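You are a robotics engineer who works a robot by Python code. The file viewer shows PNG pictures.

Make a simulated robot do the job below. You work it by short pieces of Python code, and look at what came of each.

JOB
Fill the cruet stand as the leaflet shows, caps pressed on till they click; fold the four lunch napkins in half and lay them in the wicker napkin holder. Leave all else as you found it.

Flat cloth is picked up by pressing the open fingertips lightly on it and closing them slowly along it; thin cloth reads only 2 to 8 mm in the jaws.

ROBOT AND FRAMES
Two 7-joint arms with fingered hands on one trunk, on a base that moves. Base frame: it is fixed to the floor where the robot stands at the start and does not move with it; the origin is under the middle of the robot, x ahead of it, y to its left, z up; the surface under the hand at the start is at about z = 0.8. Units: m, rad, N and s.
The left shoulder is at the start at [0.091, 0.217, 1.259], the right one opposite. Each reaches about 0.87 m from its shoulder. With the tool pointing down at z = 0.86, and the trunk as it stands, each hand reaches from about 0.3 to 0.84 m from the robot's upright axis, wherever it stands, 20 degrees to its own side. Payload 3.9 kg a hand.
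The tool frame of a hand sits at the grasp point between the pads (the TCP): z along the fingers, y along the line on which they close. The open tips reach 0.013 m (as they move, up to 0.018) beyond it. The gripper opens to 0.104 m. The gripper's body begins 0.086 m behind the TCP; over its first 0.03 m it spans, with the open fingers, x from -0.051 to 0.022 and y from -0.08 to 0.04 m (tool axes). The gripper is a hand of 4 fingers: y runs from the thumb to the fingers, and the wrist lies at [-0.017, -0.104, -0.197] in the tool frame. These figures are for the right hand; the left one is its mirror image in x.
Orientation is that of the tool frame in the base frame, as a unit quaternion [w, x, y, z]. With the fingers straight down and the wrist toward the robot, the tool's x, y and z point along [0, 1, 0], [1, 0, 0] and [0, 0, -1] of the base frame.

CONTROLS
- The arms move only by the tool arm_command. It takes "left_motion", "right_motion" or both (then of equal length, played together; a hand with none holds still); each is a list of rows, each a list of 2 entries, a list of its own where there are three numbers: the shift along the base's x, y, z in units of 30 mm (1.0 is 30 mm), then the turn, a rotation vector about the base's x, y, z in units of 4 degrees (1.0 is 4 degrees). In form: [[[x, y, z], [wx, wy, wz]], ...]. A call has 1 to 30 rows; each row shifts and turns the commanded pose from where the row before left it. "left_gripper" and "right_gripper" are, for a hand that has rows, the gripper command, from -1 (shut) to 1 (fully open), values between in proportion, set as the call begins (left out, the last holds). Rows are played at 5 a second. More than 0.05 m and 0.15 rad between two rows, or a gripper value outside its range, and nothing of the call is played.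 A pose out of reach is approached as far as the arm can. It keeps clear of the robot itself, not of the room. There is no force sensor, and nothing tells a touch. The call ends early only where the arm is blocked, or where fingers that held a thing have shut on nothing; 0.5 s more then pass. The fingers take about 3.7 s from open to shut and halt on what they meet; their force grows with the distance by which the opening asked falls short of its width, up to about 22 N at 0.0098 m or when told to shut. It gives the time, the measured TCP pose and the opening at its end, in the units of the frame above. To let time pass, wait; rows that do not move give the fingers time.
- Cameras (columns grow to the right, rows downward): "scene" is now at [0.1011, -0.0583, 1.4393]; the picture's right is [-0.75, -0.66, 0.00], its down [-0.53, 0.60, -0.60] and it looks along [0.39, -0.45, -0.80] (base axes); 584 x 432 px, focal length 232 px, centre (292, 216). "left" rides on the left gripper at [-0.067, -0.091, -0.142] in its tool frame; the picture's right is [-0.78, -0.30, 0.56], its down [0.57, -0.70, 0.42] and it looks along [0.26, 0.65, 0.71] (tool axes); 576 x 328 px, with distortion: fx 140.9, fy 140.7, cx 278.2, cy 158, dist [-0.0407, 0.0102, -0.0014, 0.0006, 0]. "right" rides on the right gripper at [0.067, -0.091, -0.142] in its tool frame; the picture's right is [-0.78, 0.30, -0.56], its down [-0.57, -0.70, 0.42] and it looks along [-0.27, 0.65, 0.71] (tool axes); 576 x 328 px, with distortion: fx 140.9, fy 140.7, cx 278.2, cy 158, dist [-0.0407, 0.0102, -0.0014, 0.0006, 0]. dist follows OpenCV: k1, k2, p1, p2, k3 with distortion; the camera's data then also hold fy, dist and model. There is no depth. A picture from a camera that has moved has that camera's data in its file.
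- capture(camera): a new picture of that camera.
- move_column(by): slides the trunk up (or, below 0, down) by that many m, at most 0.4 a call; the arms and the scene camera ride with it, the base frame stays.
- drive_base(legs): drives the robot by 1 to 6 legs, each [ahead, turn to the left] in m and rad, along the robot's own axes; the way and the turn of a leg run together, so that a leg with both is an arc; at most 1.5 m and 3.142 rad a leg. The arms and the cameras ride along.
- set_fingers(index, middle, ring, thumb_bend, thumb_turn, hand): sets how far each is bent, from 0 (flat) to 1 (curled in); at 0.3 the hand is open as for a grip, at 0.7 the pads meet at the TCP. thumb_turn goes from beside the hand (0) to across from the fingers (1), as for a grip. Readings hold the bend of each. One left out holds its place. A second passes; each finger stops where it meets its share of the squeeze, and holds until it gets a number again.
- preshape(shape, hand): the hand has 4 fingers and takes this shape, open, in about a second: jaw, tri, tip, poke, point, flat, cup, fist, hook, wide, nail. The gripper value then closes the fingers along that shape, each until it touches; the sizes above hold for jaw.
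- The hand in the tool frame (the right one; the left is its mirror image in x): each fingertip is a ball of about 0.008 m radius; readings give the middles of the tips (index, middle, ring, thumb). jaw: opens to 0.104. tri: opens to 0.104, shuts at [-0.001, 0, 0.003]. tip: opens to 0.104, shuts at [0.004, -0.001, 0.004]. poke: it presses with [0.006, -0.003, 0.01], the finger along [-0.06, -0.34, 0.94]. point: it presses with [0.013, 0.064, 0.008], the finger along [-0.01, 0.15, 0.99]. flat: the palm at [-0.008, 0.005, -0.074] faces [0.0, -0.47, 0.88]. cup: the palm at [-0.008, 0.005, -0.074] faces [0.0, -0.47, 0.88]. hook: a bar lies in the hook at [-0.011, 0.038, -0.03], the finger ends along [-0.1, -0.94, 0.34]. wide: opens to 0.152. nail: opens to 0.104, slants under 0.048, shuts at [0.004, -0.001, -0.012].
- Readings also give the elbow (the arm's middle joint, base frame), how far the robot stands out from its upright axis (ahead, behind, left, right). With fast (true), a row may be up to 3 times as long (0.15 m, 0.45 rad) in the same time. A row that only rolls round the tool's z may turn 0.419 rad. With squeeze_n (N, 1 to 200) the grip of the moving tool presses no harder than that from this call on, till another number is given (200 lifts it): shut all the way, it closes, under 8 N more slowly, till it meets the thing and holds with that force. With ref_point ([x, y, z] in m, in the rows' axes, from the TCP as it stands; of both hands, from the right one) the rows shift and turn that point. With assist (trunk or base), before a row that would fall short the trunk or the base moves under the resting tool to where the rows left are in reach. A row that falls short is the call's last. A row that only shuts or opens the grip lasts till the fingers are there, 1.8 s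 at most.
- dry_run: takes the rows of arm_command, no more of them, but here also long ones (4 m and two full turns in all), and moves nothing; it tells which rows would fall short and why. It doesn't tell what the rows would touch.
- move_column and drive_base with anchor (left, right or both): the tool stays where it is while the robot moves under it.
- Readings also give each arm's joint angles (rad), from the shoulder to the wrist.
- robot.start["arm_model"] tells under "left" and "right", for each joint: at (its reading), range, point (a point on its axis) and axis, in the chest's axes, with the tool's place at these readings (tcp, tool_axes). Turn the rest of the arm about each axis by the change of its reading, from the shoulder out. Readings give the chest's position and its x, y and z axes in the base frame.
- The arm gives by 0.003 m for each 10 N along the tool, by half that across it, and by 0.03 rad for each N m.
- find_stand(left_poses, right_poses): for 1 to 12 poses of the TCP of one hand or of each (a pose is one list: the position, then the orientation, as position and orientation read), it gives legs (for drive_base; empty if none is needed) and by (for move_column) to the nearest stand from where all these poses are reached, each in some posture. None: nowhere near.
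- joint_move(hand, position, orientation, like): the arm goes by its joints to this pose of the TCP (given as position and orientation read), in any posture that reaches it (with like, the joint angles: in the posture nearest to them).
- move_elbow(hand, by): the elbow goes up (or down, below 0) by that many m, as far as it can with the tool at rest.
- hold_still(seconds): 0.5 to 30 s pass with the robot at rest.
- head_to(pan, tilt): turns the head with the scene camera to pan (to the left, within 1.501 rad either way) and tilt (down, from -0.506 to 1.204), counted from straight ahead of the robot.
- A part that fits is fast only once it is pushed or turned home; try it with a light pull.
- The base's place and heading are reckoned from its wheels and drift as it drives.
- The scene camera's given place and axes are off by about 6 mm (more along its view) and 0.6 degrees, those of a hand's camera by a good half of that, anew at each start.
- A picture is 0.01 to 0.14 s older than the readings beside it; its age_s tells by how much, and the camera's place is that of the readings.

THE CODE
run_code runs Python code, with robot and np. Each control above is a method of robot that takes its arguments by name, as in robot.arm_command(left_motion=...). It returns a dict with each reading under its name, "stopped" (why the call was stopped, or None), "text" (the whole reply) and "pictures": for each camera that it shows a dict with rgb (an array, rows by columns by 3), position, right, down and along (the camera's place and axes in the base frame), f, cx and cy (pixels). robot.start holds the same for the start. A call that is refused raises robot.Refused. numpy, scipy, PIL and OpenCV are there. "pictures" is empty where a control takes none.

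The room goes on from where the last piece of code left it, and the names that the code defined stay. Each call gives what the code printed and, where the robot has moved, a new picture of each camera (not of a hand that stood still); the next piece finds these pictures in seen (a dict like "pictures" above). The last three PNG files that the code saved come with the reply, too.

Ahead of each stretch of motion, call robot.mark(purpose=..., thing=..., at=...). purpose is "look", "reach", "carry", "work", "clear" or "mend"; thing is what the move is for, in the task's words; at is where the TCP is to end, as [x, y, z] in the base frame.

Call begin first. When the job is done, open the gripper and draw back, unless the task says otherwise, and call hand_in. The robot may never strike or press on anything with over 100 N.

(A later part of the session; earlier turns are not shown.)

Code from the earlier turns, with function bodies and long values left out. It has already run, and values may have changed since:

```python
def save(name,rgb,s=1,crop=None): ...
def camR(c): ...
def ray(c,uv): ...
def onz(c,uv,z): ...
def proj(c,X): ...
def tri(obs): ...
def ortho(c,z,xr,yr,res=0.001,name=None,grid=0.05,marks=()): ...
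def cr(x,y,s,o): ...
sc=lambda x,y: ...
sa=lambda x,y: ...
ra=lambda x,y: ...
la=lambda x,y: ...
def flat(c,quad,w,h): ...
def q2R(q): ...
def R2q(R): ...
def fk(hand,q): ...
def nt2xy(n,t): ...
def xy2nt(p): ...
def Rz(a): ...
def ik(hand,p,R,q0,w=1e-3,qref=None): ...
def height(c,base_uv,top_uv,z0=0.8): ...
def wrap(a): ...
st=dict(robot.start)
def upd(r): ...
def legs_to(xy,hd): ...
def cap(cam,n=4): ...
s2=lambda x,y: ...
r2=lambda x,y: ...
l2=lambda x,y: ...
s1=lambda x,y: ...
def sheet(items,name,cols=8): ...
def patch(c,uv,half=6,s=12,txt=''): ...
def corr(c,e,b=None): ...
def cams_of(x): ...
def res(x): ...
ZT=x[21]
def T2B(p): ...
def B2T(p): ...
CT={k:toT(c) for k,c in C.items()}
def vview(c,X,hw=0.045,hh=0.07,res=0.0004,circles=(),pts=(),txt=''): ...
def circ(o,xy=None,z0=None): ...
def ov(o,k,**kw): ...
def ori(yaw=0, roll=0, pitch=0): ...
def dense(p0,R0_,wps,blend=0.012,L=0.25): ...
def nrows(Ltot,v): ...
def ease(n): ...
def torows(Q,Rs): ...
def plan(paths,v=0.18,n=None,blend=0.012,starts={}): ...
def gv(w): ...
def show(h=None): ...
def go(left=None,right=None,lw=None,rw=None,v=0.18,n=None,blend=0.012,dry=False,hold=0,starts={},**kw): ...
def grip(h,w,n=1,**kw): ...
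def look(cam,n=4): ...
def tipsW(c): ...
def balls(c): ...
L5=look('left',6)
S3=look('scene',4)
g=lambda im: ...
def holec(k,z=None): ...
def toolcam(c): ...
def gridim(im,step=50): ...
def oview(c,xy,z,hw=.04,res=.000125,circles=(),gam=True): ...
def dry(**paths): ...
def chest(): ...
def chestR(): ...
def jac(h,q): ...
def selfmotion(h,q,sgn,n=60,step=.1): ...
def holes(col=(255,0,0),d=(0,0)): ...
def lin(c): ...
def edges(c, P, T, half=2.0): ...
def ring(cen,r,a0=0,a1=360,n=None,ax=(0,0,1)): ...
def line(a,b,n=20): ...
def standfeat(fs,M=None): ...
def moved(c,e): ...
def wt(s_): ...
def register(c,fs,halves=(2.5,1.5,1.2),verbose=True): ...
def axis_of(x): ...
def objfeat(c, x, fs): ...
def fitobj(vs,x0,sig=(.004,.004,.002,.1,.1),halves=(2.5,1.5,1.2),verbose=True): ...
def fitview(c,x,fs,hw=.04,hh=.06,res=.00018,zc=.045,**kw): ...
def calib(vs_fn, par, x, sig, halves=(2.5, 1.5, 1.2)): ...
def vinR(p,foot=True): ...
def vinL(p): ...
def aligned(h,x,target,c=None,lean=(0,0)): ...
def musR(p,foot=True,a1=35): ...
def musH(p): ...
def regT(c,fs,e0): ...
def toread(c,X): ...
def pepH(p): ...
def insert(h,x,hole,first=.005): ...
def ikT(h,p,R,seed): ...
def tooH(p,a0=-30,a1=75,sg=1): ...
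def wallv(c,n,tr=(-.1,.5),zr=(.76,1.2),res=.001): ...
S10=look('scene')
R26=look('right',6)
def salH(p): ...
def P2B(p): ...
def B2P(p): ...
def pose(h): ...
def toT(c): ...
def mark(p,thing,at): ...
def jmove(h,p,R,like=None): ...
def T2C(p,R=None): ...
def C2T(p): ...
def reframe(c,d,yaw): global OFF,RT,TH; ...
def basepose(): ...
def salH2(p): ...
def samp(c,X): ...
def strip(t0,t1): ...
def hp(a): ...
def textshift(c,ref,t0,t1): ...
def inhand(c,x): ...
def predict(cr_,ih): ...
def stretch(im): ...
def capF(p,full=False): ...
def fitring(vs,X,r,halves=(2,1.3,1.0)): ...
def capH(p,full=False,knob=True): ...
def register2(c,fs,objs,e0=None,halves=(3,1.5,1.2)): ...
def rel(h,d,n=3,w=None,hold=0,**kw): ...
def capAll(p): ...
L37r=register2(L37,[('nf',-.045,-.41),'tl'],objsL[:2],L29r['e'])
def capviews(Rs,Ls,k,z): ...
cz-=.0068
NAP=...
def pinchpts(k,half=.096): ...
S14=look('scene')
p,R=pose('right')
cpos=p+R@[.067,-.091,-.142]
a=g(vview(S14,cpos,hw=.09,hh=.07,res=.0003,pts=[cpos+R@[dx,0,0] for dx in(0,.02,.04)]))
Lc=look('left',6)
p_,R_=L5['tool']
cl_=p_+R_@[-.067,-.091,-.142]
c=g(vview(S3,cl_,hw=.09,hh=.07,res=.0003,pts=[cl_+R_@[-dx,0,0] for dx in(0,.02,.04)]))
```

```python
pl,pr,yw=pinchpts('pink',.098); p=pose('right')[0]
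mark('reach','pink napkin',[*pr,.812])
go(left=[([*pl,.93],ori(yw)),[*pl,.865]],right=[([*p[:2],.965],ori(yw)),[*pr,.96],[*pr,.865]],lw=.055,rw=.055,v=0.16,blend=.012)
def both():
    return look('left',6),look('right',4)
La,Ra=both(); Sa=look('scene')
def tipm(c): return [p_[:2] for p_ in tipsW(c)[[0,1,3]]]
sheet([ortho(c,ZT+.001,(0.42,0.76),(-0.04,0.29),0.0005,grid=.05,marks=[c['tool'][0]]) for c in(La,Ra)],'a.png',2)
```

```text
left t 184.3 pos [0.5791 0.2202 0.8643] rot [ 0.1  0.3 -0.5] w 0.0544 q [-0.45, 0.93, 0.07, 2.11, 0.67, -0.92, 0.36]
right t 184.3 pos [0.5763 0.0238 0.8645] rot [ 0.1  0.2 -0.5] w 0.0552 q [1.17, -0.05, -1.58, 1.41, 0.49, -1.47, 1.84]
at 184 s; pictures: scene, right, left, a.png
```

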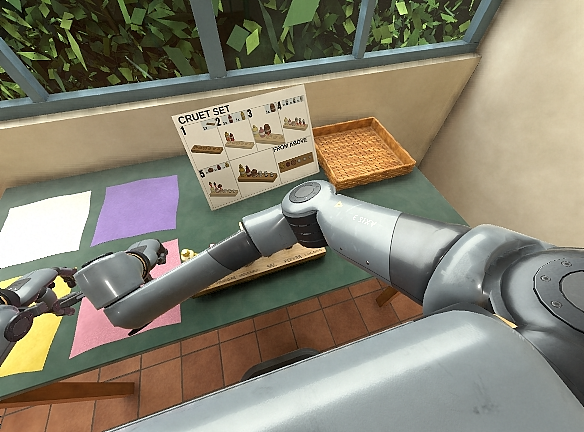

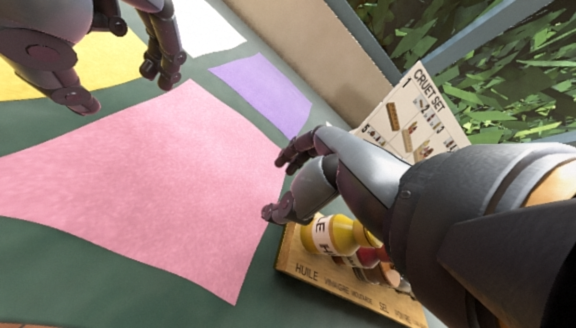

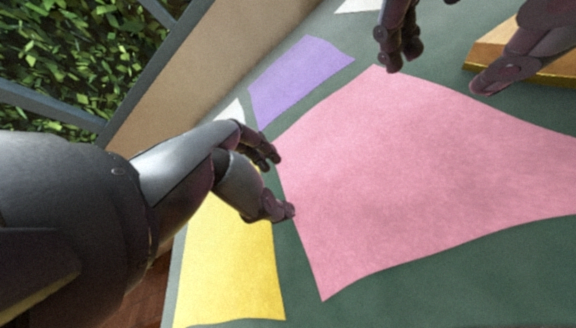

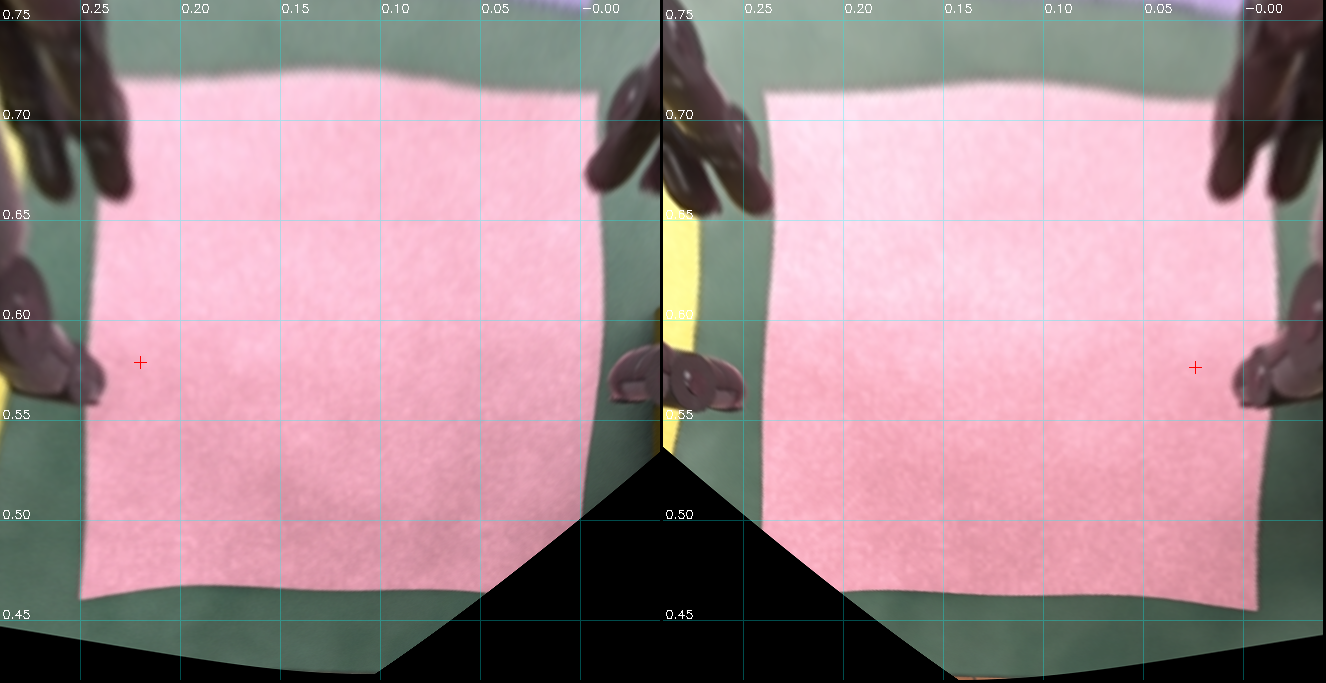

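```python
def rel2(dl,dr,n=3,lw=None,rw=None,hold=0,**kw):
    u=np.diff(ease(n)) if n>1 else [1.]; a={}
    for h,d,w in(('left',dl,lw),('right',dr,rw)):
        a[h+'_motion']=[[(T2B(np.array(d,float)*k)/.03).tolist(),[0,0,0]] for k in u]+[[[0,0,0],[0,0,0]]]*hold
        if w is not None: a[h+'_gripper']=gv(w)
    upd(robot.arm_command(**a,**kw)); return pose('left')[0],pose('right')[0]
tl=np.array([.587,.218]); tr=np.array([.578,.016])
go(left=[([*tl,.835],ori(yw)),[*tl,.811]],right=[([*tr,.835],ori(yw)),[*tr,.811]],v=0.07)
czl=czr=.811
print('held up',pose('left')[0][2]-czl,pose('right')[0][2]-czr)
La,Ra=both()
sheet([g(vview(La,[*pose('right')[0][:2],.815],hw=.06,hh=.04,res=.0002)),g(vview(Ra,[*pose('left')[0][:2],.815],hw=.06,hh=.04,res=.0002))],'a.png',2)
```

```text
left t 186.4 pos [0.5877 0.2175 0.8171] rot [ 0.1 -0.5 -1.1] w 0.0544 q [-0.39, 0.87, -0.04, 1.98, 0.6, -0.82, 0.33]
right t 186.4 pos [0.5776 0.015  0.8117] rot [-0.  -0.3 -1. ] w 0.0552 q [1.18, -0.07, -1.73, 1.31, 0.51, -1.35, 1.93]
held up 0.006099999999999994 0.0006999999999999229
at 186 s; pictures: scene, right, left, a.png
```

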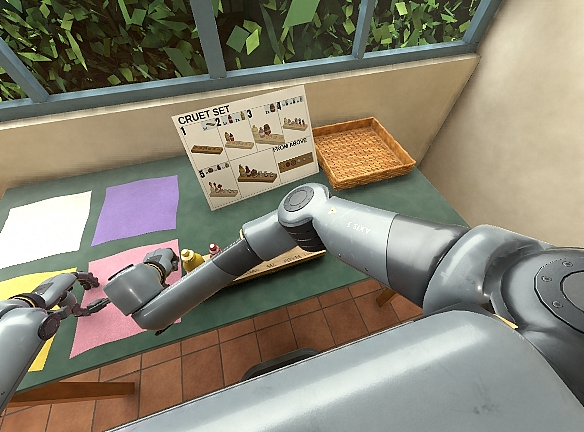

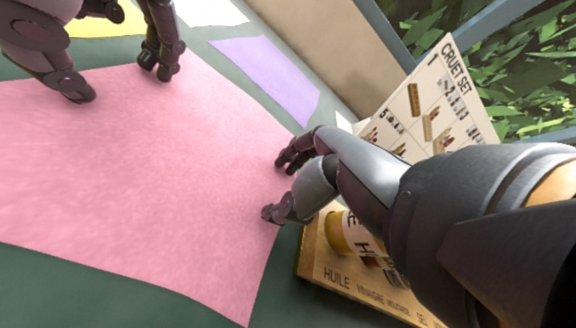

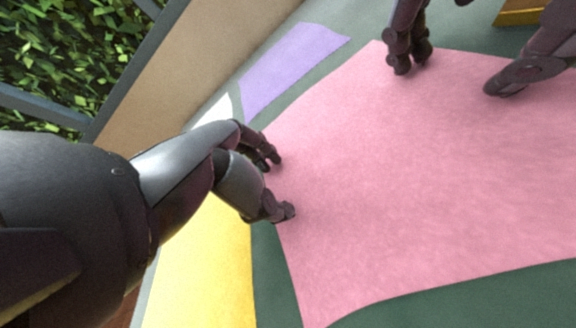

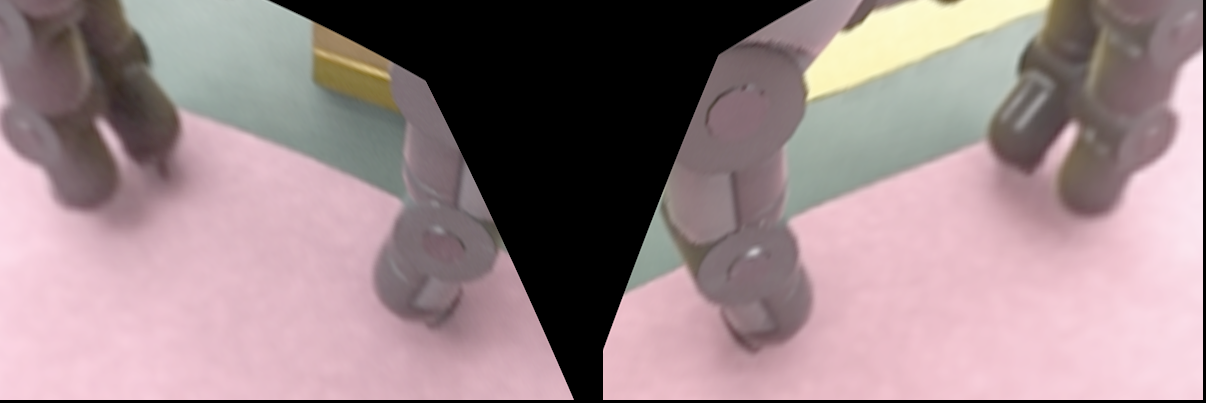

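```python
a,b=rel2([0,0,.004],[0,0,-.002],n=2); czl+=.004; czr-=.002; print('held up',a[2]-czl,b[2]-czr,a,b)
```

```text
held up 0.0023999999999999577 0.0022999999999999687 [0.58610447 0.21739846 0.8174    ] [0.57842946 0.01526469 0.8113    ]
at 187 s; pictures: scene
```

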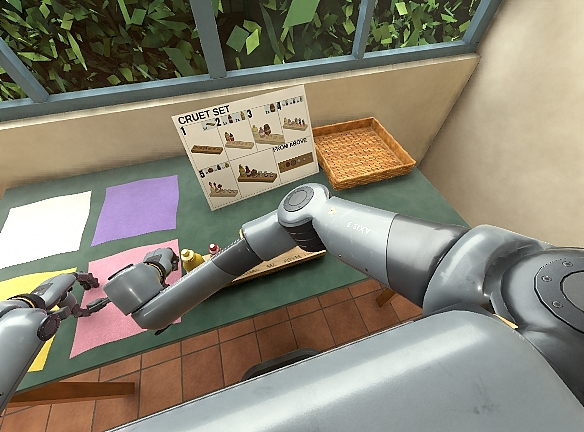

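```python
mark('work','pink napkin',[*tr,.811])
grip(['left','right'],0,n=10,squeeze_n=15); show()
La,Ra=both()
sheet([g(vview(La,[*pose('right')[0][:2],.82],hw=.06,hh=.05,res=.0002)),g(vview(Ra,[*pose('left')[0][:2],.82],hw=.06,hh=.05,res=.0002))],'a.png',2)
sheet([ortho(c,ZT+.001,(0.42,0.76),(-0.04,0.29),0.0005,grid=.05,marks=[c['tool'][0]]) for c in(La,Ra)],'b.png',2)
```

```text
STOPPED: stopped in row 4 (left hand): the held thing left the tool; the commanded pose is now the measured one
left t 192.2 w 0.0 [[-0.0089, 0.0108, 0.0029], [0.0114, 0.0143, 0.0017], [0.0297, -0.0078, -0.0572], [0.0013, 0.0039, 0.0008]]
right t 192.2 w 0.0016 [[0.0065, 0.008, 0.0015], [-0.0109, -0.0059, 0.0008], [-0.0298, -0.0051, -0.0638], [0.0009, -0.0032, -0.0003]]
left t 192.2 pos [0.588  0.2175 0.818 ] rot [ 0.  -0.6 -1.2] w 0.0 q [-0.39, 0.87, -0.03, 1.99, 0.6, -0.82, 0.33]
right t 192.2 pos [0.5787 0.0159 0.8102] rot [-0.1 -0.3 -1. ] w 0.0016 q [1.18, -0.08, -1.73, 1.31, 0.51, -1.34, 1.93]
at 192 s; pictures: scene, right, left, a.png, b.png
```

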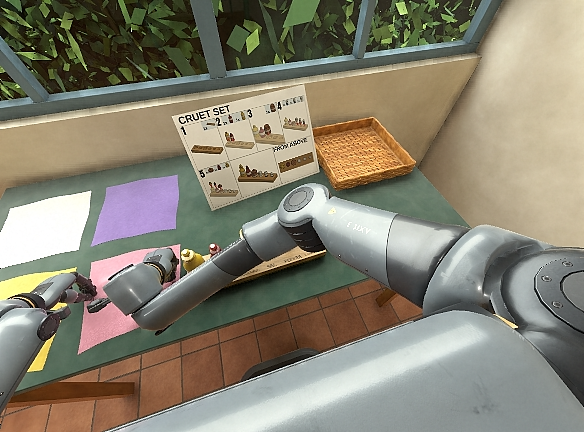

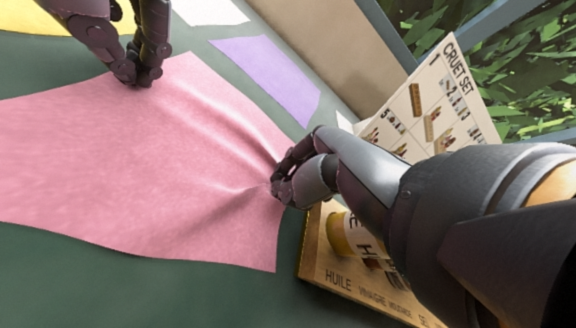

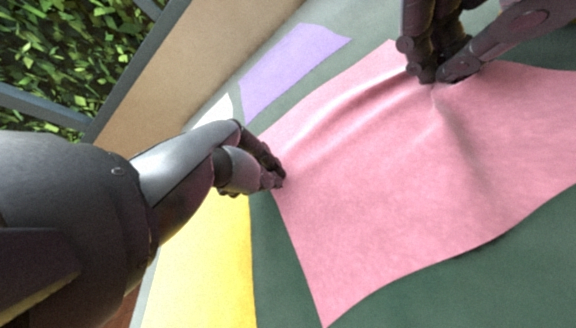

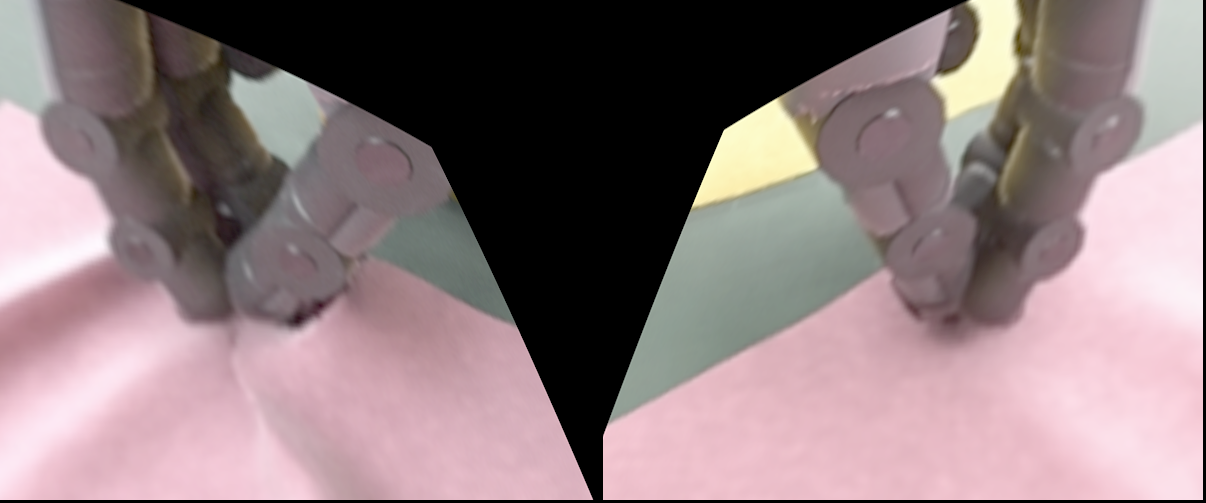

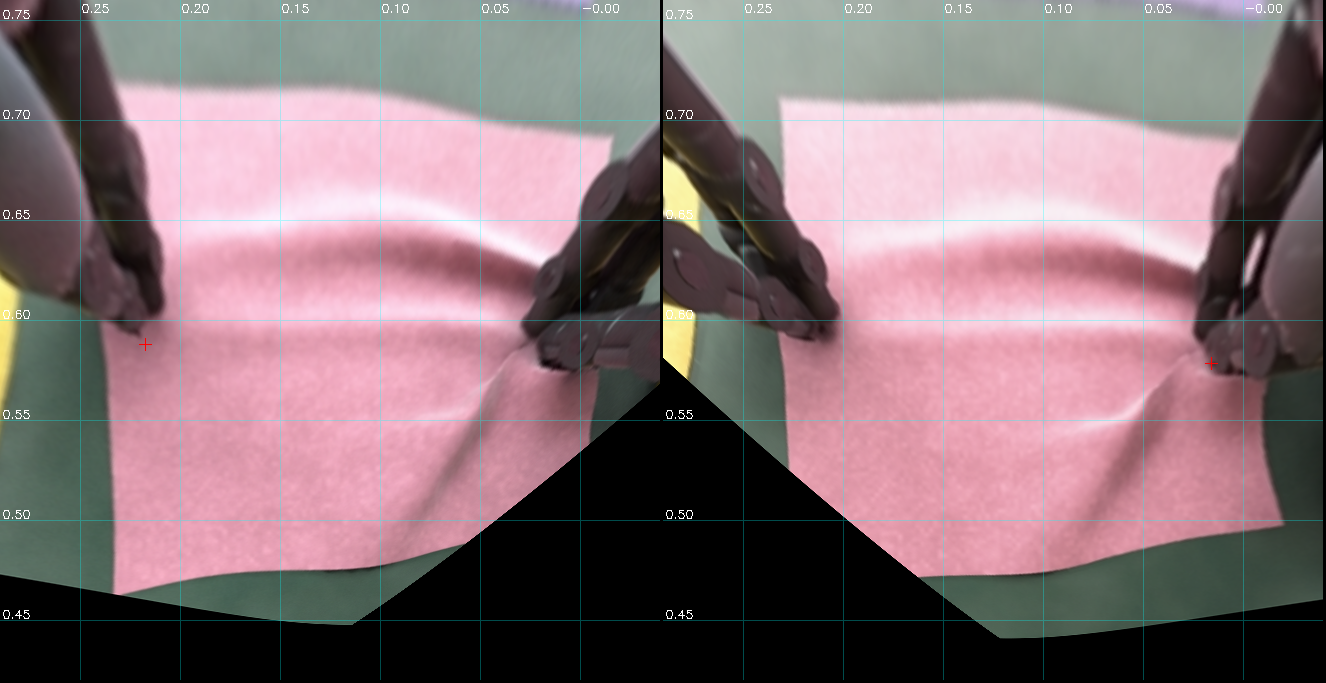

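```python
print(st['left_bend'],st['right_bend'])
La=look('left',12); Ra=look('right',8)
pl_,pr_=pose('left')[0],pose('right')[0]
sheet([vview(Ra,[*pl_[:2],.815],hw=.035,hh=.03,res=.0001),vview(La,[*pr_[:2],.815],hw=.035,hh=.03,res=.0001),vview(La,[pl_[0]+.007,pl_[1],.815],hw=.035,hh=.03,res=.0001),vview(Ra,[pr_[0]+.007,pr_[1],.815],hw=.035,hh=.03,res=.0001)],'a.png',2)
```

```text
[0.68, 0.66, 0.97, 0.7, 1.0] [0.71, 0.74, 1.0, 0.68, 1.0]
at 192 s; pictures: a.png
```

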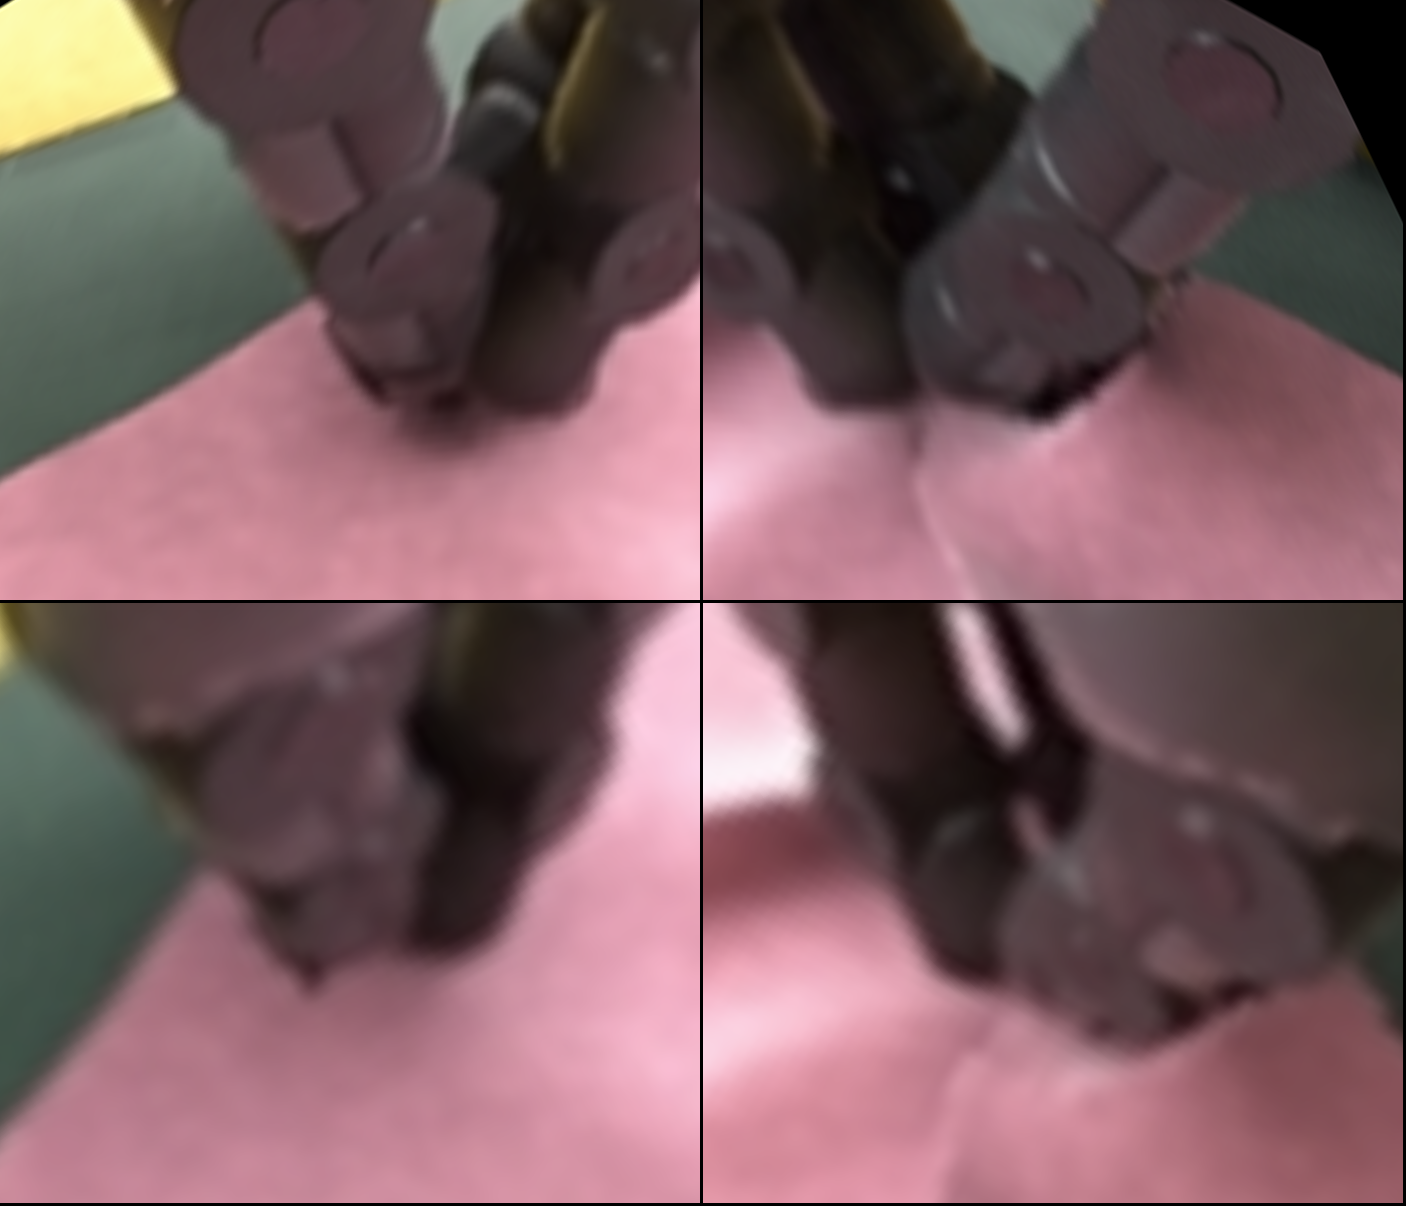

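```python
tl=np.array([.585,.211]); p=pose('left')[0]
mark('mend','pink napkin',[*tl,.815])
go(left=[([*p[:2],.832],ori(-4))],n=2)
go(left=[([*tl,.833],ori(-4))],lw=.055,n=3,hold=2)
print(st['left_width'],st['left_fingertips'])
go(left=[([*tl,.8165],ori(-4))],v=.04); czl=.8165
print('held up',pose('left')[0][2]-czl)
La=look('left',8); Ra=look('right',6)
pl_=pose('left')[0]
sheet([vview(Ra,[*pl_[:2],.815],hw=.06,hh=.03,res=.0001),vview(La,[pl_[0]+.007,pl_[1],.815],hw=.06,hh=.03,res=.0001)],'a.png',1)
```

```text
left t 193.1 pos [0.5881 0.2177 0.832 ] rot [ 0.1 -0.3 -3.8] w 0.0 q [-0.4, 0.92, -0.01, 2.02, 0.67, -0.83, 0.29]
left t 194.2 pos [0.5855 0.2105 0.8328] rot [-0.2  0.3 -3.8] w 0.0544 q [-0.4, 0.92, -0.02, 2.03, 0.67, -0.85, 0.3]
0.0544 [[-0.0097, 0.0355, 0.0034], [0.0107, 0.0354, 0.004], [0.0293, -0.0075, -0.0534], [0.0006, -0.0356, 0.0027]]
left t 195.1 pos [0.5847 0.2112 0.8177] rot [ 0.2  0.1 -4.3] w 0.0544 q [-0.39, 0.9, -0.04, 2.0, 0.64, -0.82, 0.28]
held up 0.0011999999999999789
at 195 s; pictures: scene, left, a.png
```

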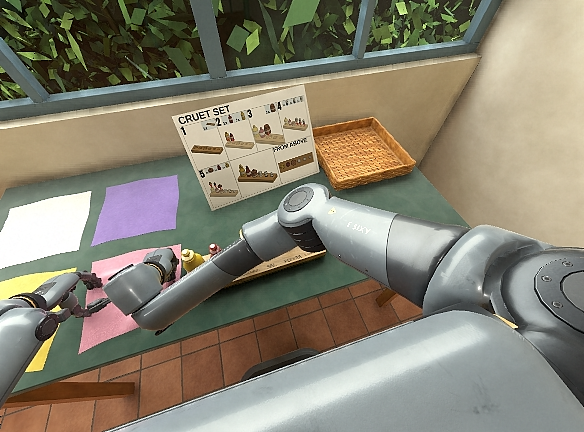

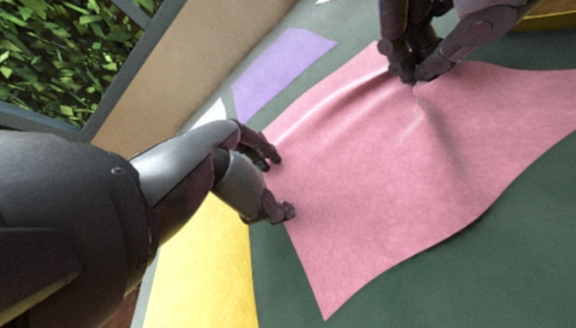

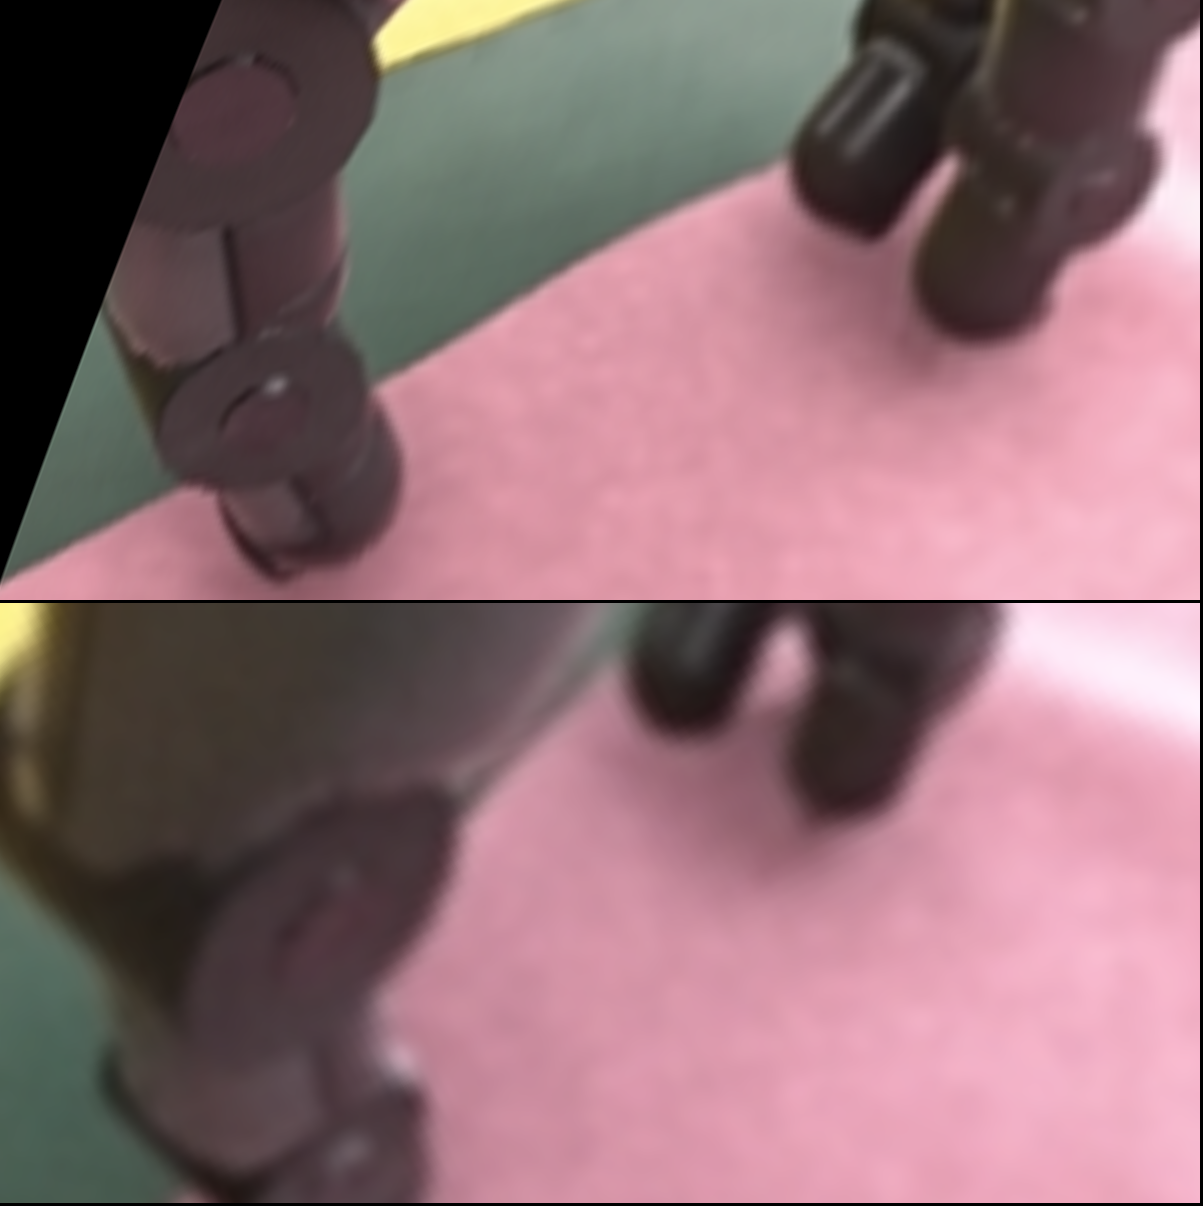

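```python
p=rel('left',[0,0,-.0007],n=2,w=.035); czl-=.0007; print(p,p[2]-czl,st['left_width'],st['left_fingertips'])
Lb=look('left',8); Rb=look('right',6)
sheet([vview(c,[*pl_[:2],.815],hw=.06,hh=.035,res=.00018) for c in(Ra,Rb)],'a.png',2)
sheet([ortho(c,ZT+.004,(0.44,0.74),(0.0,0.27),0.0005,grid=.05,marks=[c['tool'][0]]) for c in(La,Lb)],'b.png',2)
```

```text
STOPPED: stopped in row 2 (left hand): the held thing left the tool; the commanded pose is now the measured one
[0.58342175 0.21147031 0.8178    ] 0.0020000000000000018 0.0352 [[-0.0088, 0.026, 0.0045], [0.0116, 0.0262, 0.0037], [0.0293, -0.0075, -0.0534], [0.0005, -0.0254, 0.0026]]
at 197 s; pictures: scene, left, a.png, b.png
```

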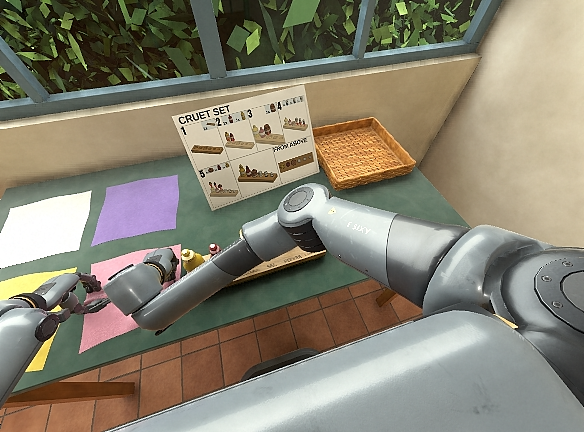

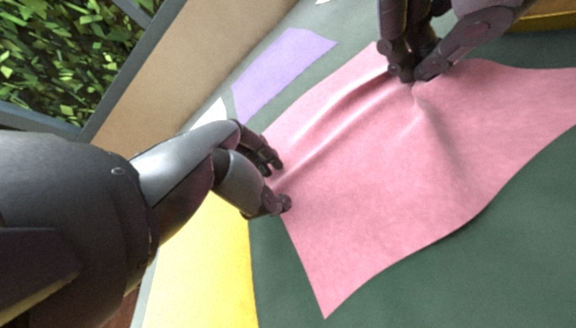

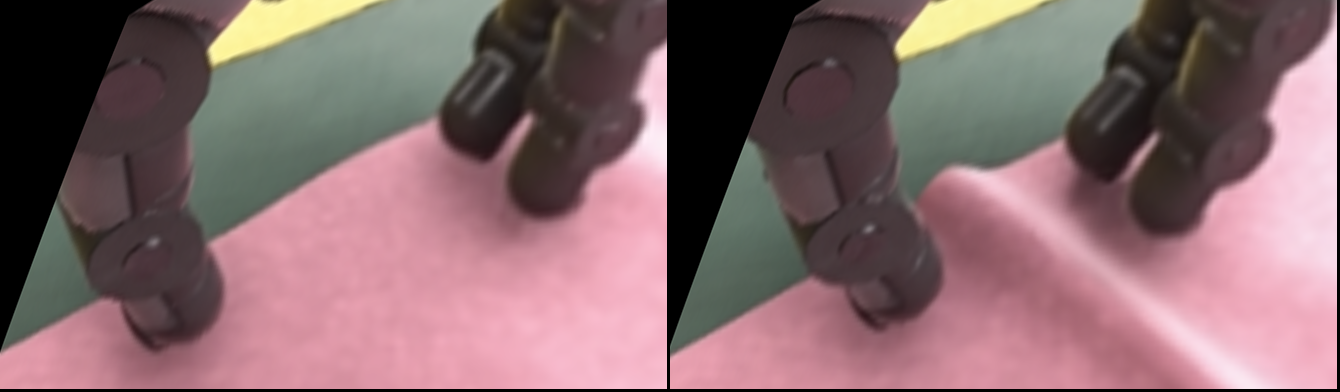

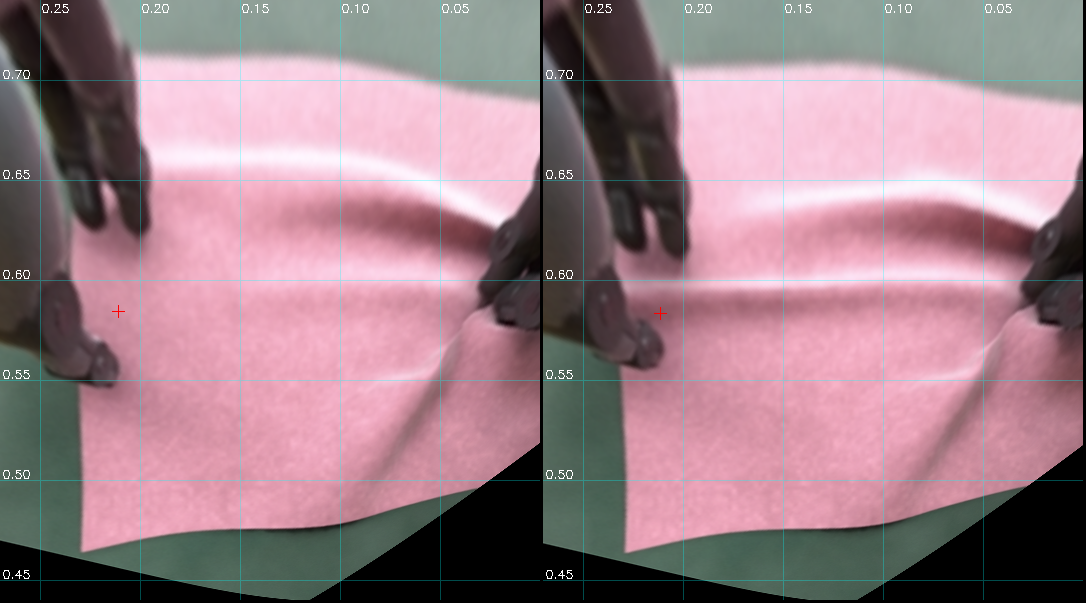

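```python
def sweep(hs,back,pre=.002,step=.0028,sq=15,yaw={}):
    # close while the hand draws back, so that the thumb stays put and the fingers sweep the cloth against it
    n=int(np.ceil(max(back.values())/step)); a={}
    for h in hs:
        f_=pose(h)[1][:,1].copy(); f_[2]=0
        a[h+'_motion']=[[(T2B(-f_*back[h]/n+[0,0,-(pre[h] if isinstance(pre,dict) else pre)*(i==0)])/.03).tolist(),[0,0,0]] for i in range(n)]; a[h+'_gripper']=-1
    r=upd(robot.arm_command(**a,squeeze_n=sq))
    for h in hs: print(h,st['time'],pose(h)[0].round(4),st[h+'_width'],st[h+'_fingertips'])
    return r
sweep(['left'],{'left':.018})
Lb=look('left',8); Rb=look('right',6); pl_=pose('left')[0]
sheet([vview(Rb,[*pl_[:2],.815],hw=.05,hh=.035,res=.00015),vview(Lb,[*pl_[:2],.815],hw=.05,hh=.035,res=.00015)],'a.png',2)
sheet([ortho(c,ZT+.004,(0.44,0.74),(-0.03,0.27),0.0005,grid=.05,marks=[c['tool'][0]]) for c in(Lb,Rb)],'b.png',2)
```

```text
left 199.2 [0.5689 0.2124 0.8175] 0.0128 [[-0.0087, 0.0248, 0.0036], [0.011, 0.0196, 0.004], [0.0293, -0.0075, -0.0534], [0.0005, -0.007, 0.0029]]
at 199 s; pictures: scene, left, a.png, b.png
```

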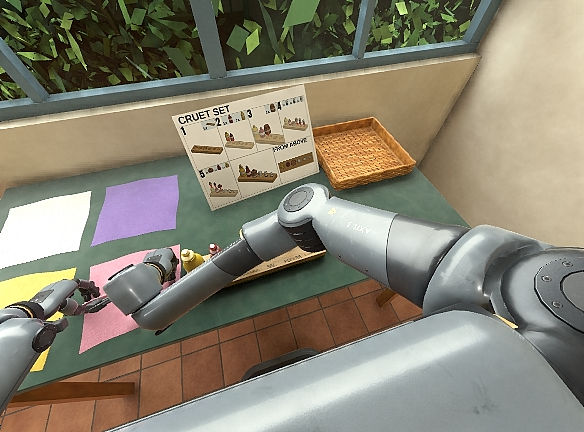

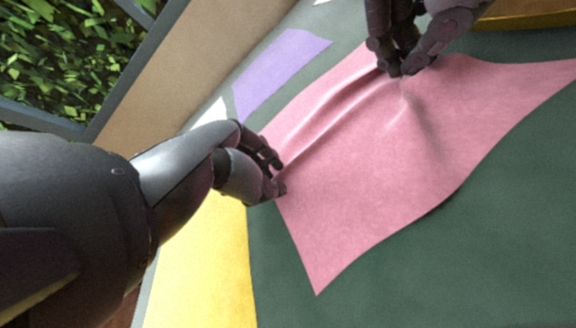

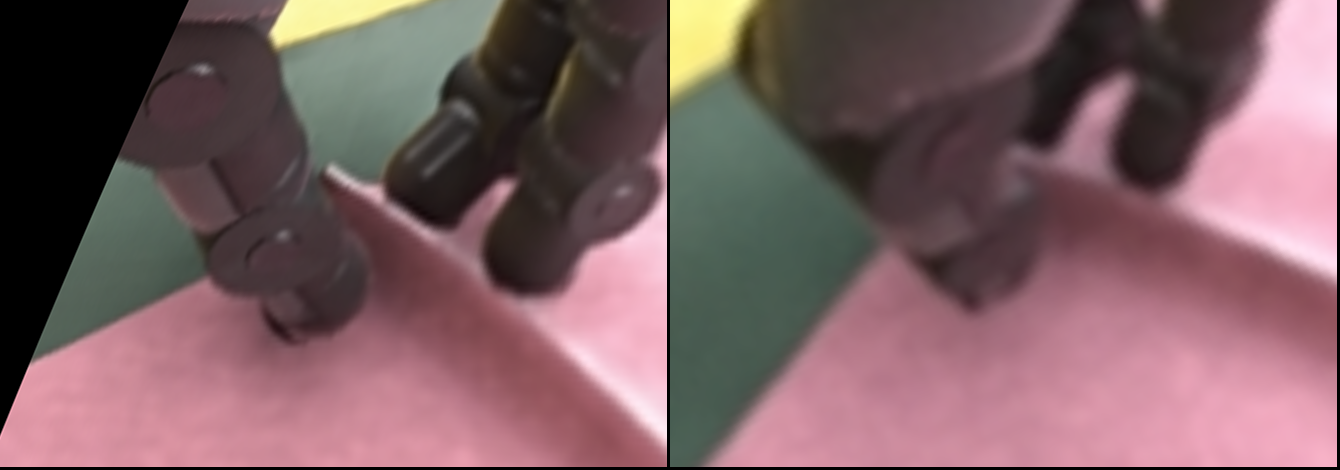

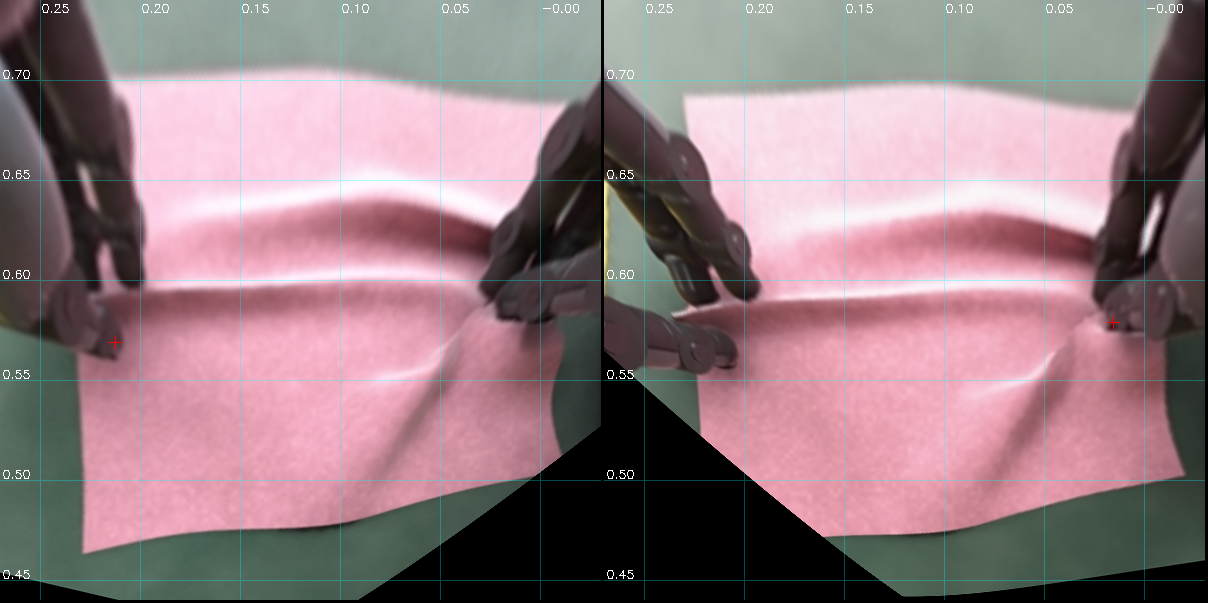

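```python
grip('left',0,n=2,squeeze_n=22); show('left')
Lb=look('left',8); Rb=look('right',6); pl_=pose('left')[0]
sheet([vview(Rb,[*pl_[:2],.815],hw=.05,hh=.035,res=.00015),vview(Lb,[*pl_[:2],.815],hw=.05,hh=.035,res=.00015)],'a.png',2)
sheet([ortho(c,ZT+.004,(0.44,0.74),(-0.03,0.27),0.0005,grid=.05,marks=[c['tool'][0]]) for c in(Lb,Rb)],'b.png',2)
```

```text
left t 200.1 w 0.0076 [[-0.0085, 0.0193, 0.0027], [0.0107, 0.0136, 0.0026], [0.0302, -0.0073, -0.0573], [-0.0012, 0.0063, -0.0017]]
left t 200.1 pos [0.5684 0.2121 0.8167] rot [ 0.3 -0.1 -4.3] w 0.0076 q [-0.46, 0.89, -0.02, 2.04, 0.63, -0.8, 0.28]
at 200 s; pictures: scene, left, a.png, b.png
```

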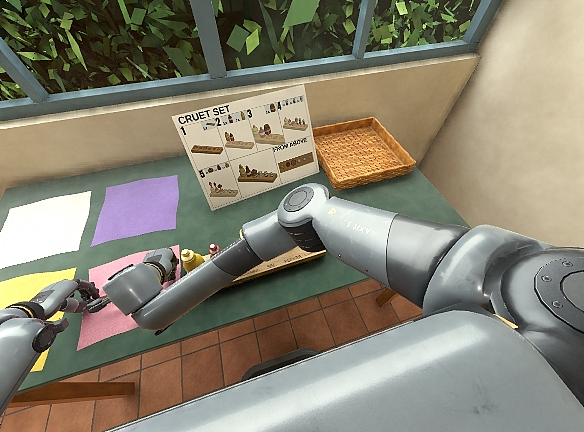

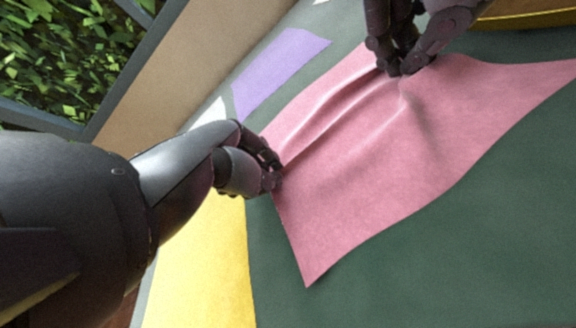

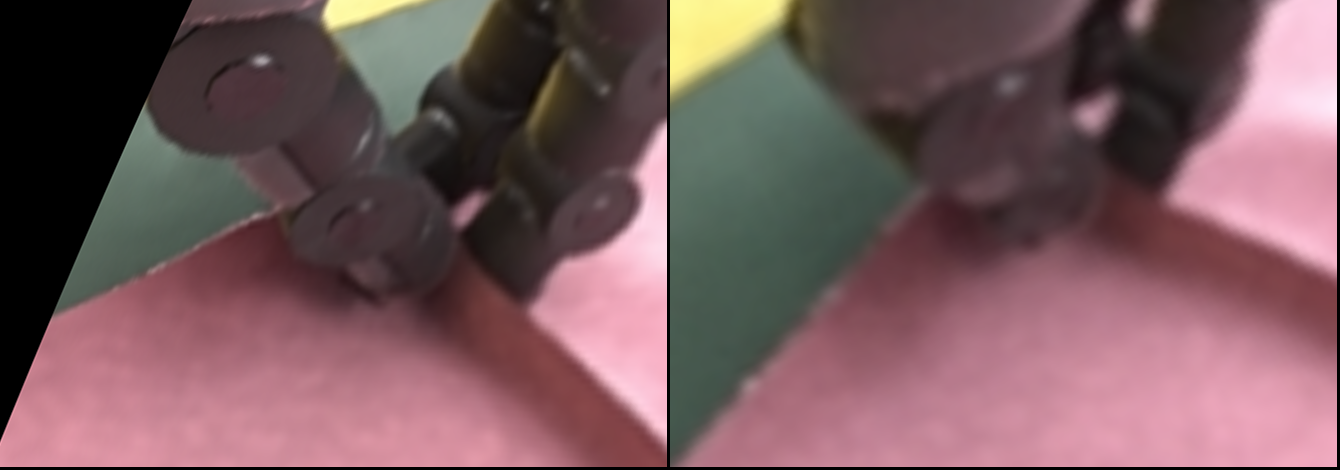

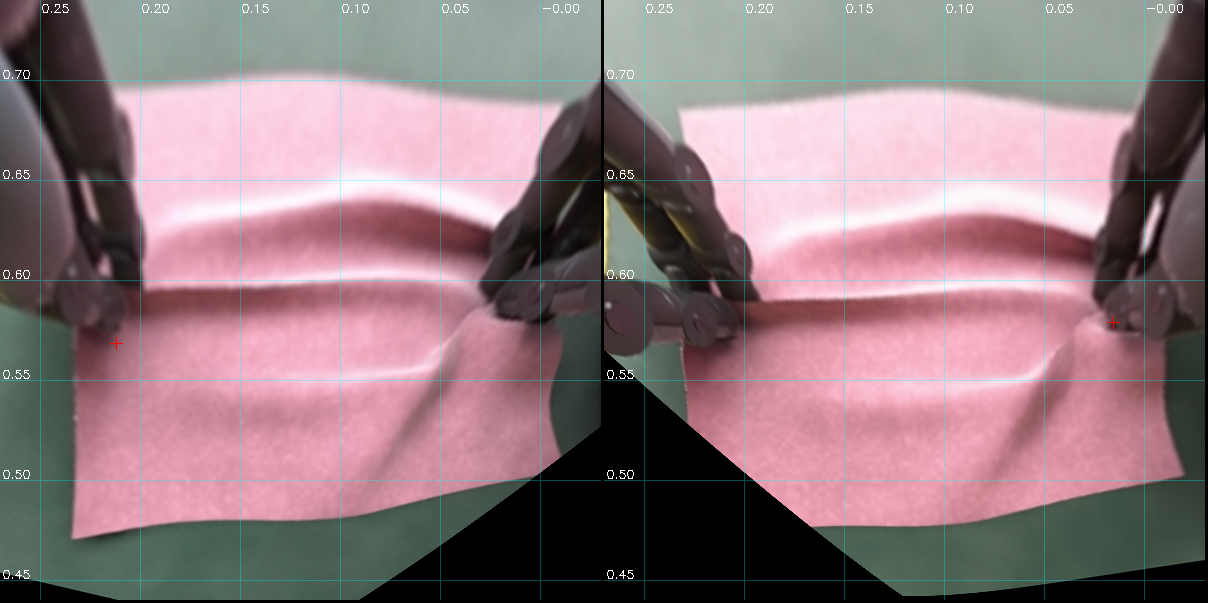

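```python
a,b=rel2([0,0.002,.045],[0,-.001,.047],n=6,lw=0,rw=0,squeeze_n=22); print(a,b,st['left_width'],st['right_width'])
Lb,Rb=both()
sheet([g(vview(Rb,[a[0]+.01,a[1],a[2]-.02],hw=.08,hh=.06,res=.00025)),g(vview(Lb,[b[0],b[1],b[2]-.02],hw=.08,hh=.06,res=.00025))],'a.png',2)
```

```text
[0.56708744 0.21419804 0.8595    ] [0.57790214 0.01465483 0.8567    ] 0.0072 0.0
at 203 s; pictures: scene, right, left, a.png
```

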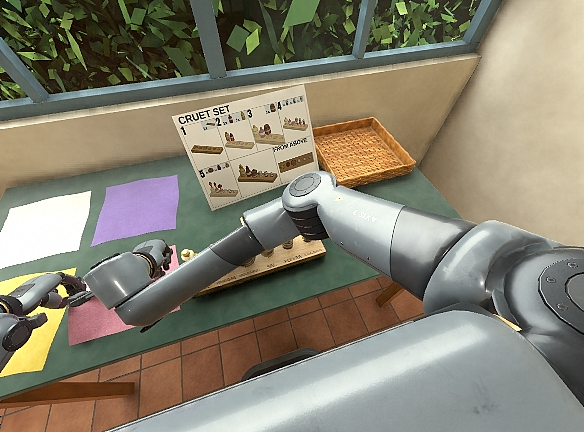

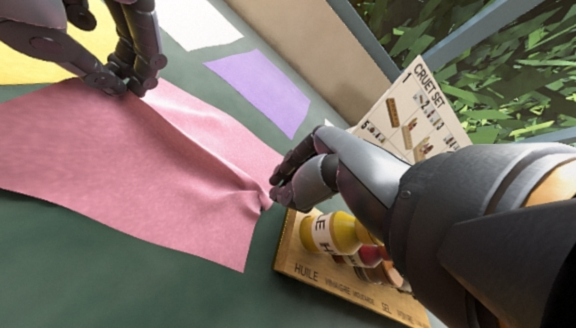

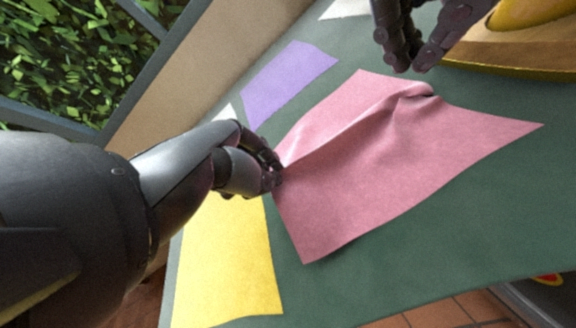

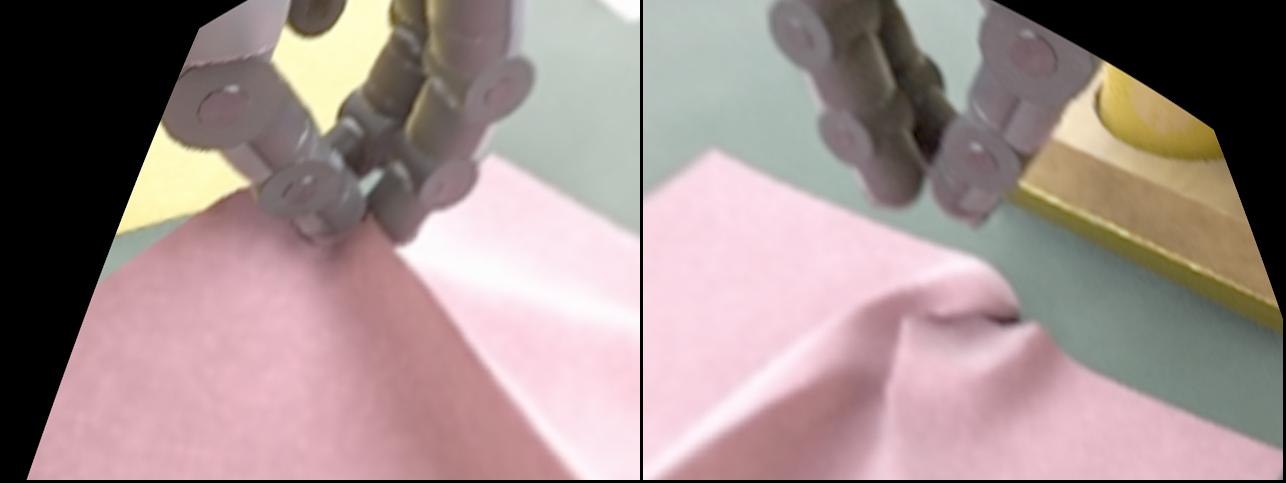

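```python
Lb=look('left',10); Rb=look('right',6)
sheet([ortho(c,z,(0.44,0.74),(-0.05,0.25),0.0005,grid=.05,marks=[c['tool'][0]]) for z in(ZT+.002,) for c in(Lb,Rb)],'b.png',2)
sheet([vview(c,[.59,.03,.81],hw=.075,hh=.055,res=.00022) for c in(Lb,Rb)],'a.png',2)
print(st['right_fingertips'],st['left_fingertips'])
```

```text
[[0.0077, 0.0057, 0.0045], [-0.0102, 0.0034, 0.0038], [-0.0294, -0.0072, -0.0543], [-0.0007, -0.0096, 0.0018]] [[-0.0086, 0.0191, 0.0026], [0.0107, 0.0136, 0.0026], [0.0299, -0.0051, -0.0648], [-0.0012, 0.0063, -0.0017]]
at 203 s; pictures: b.png, a.png
```

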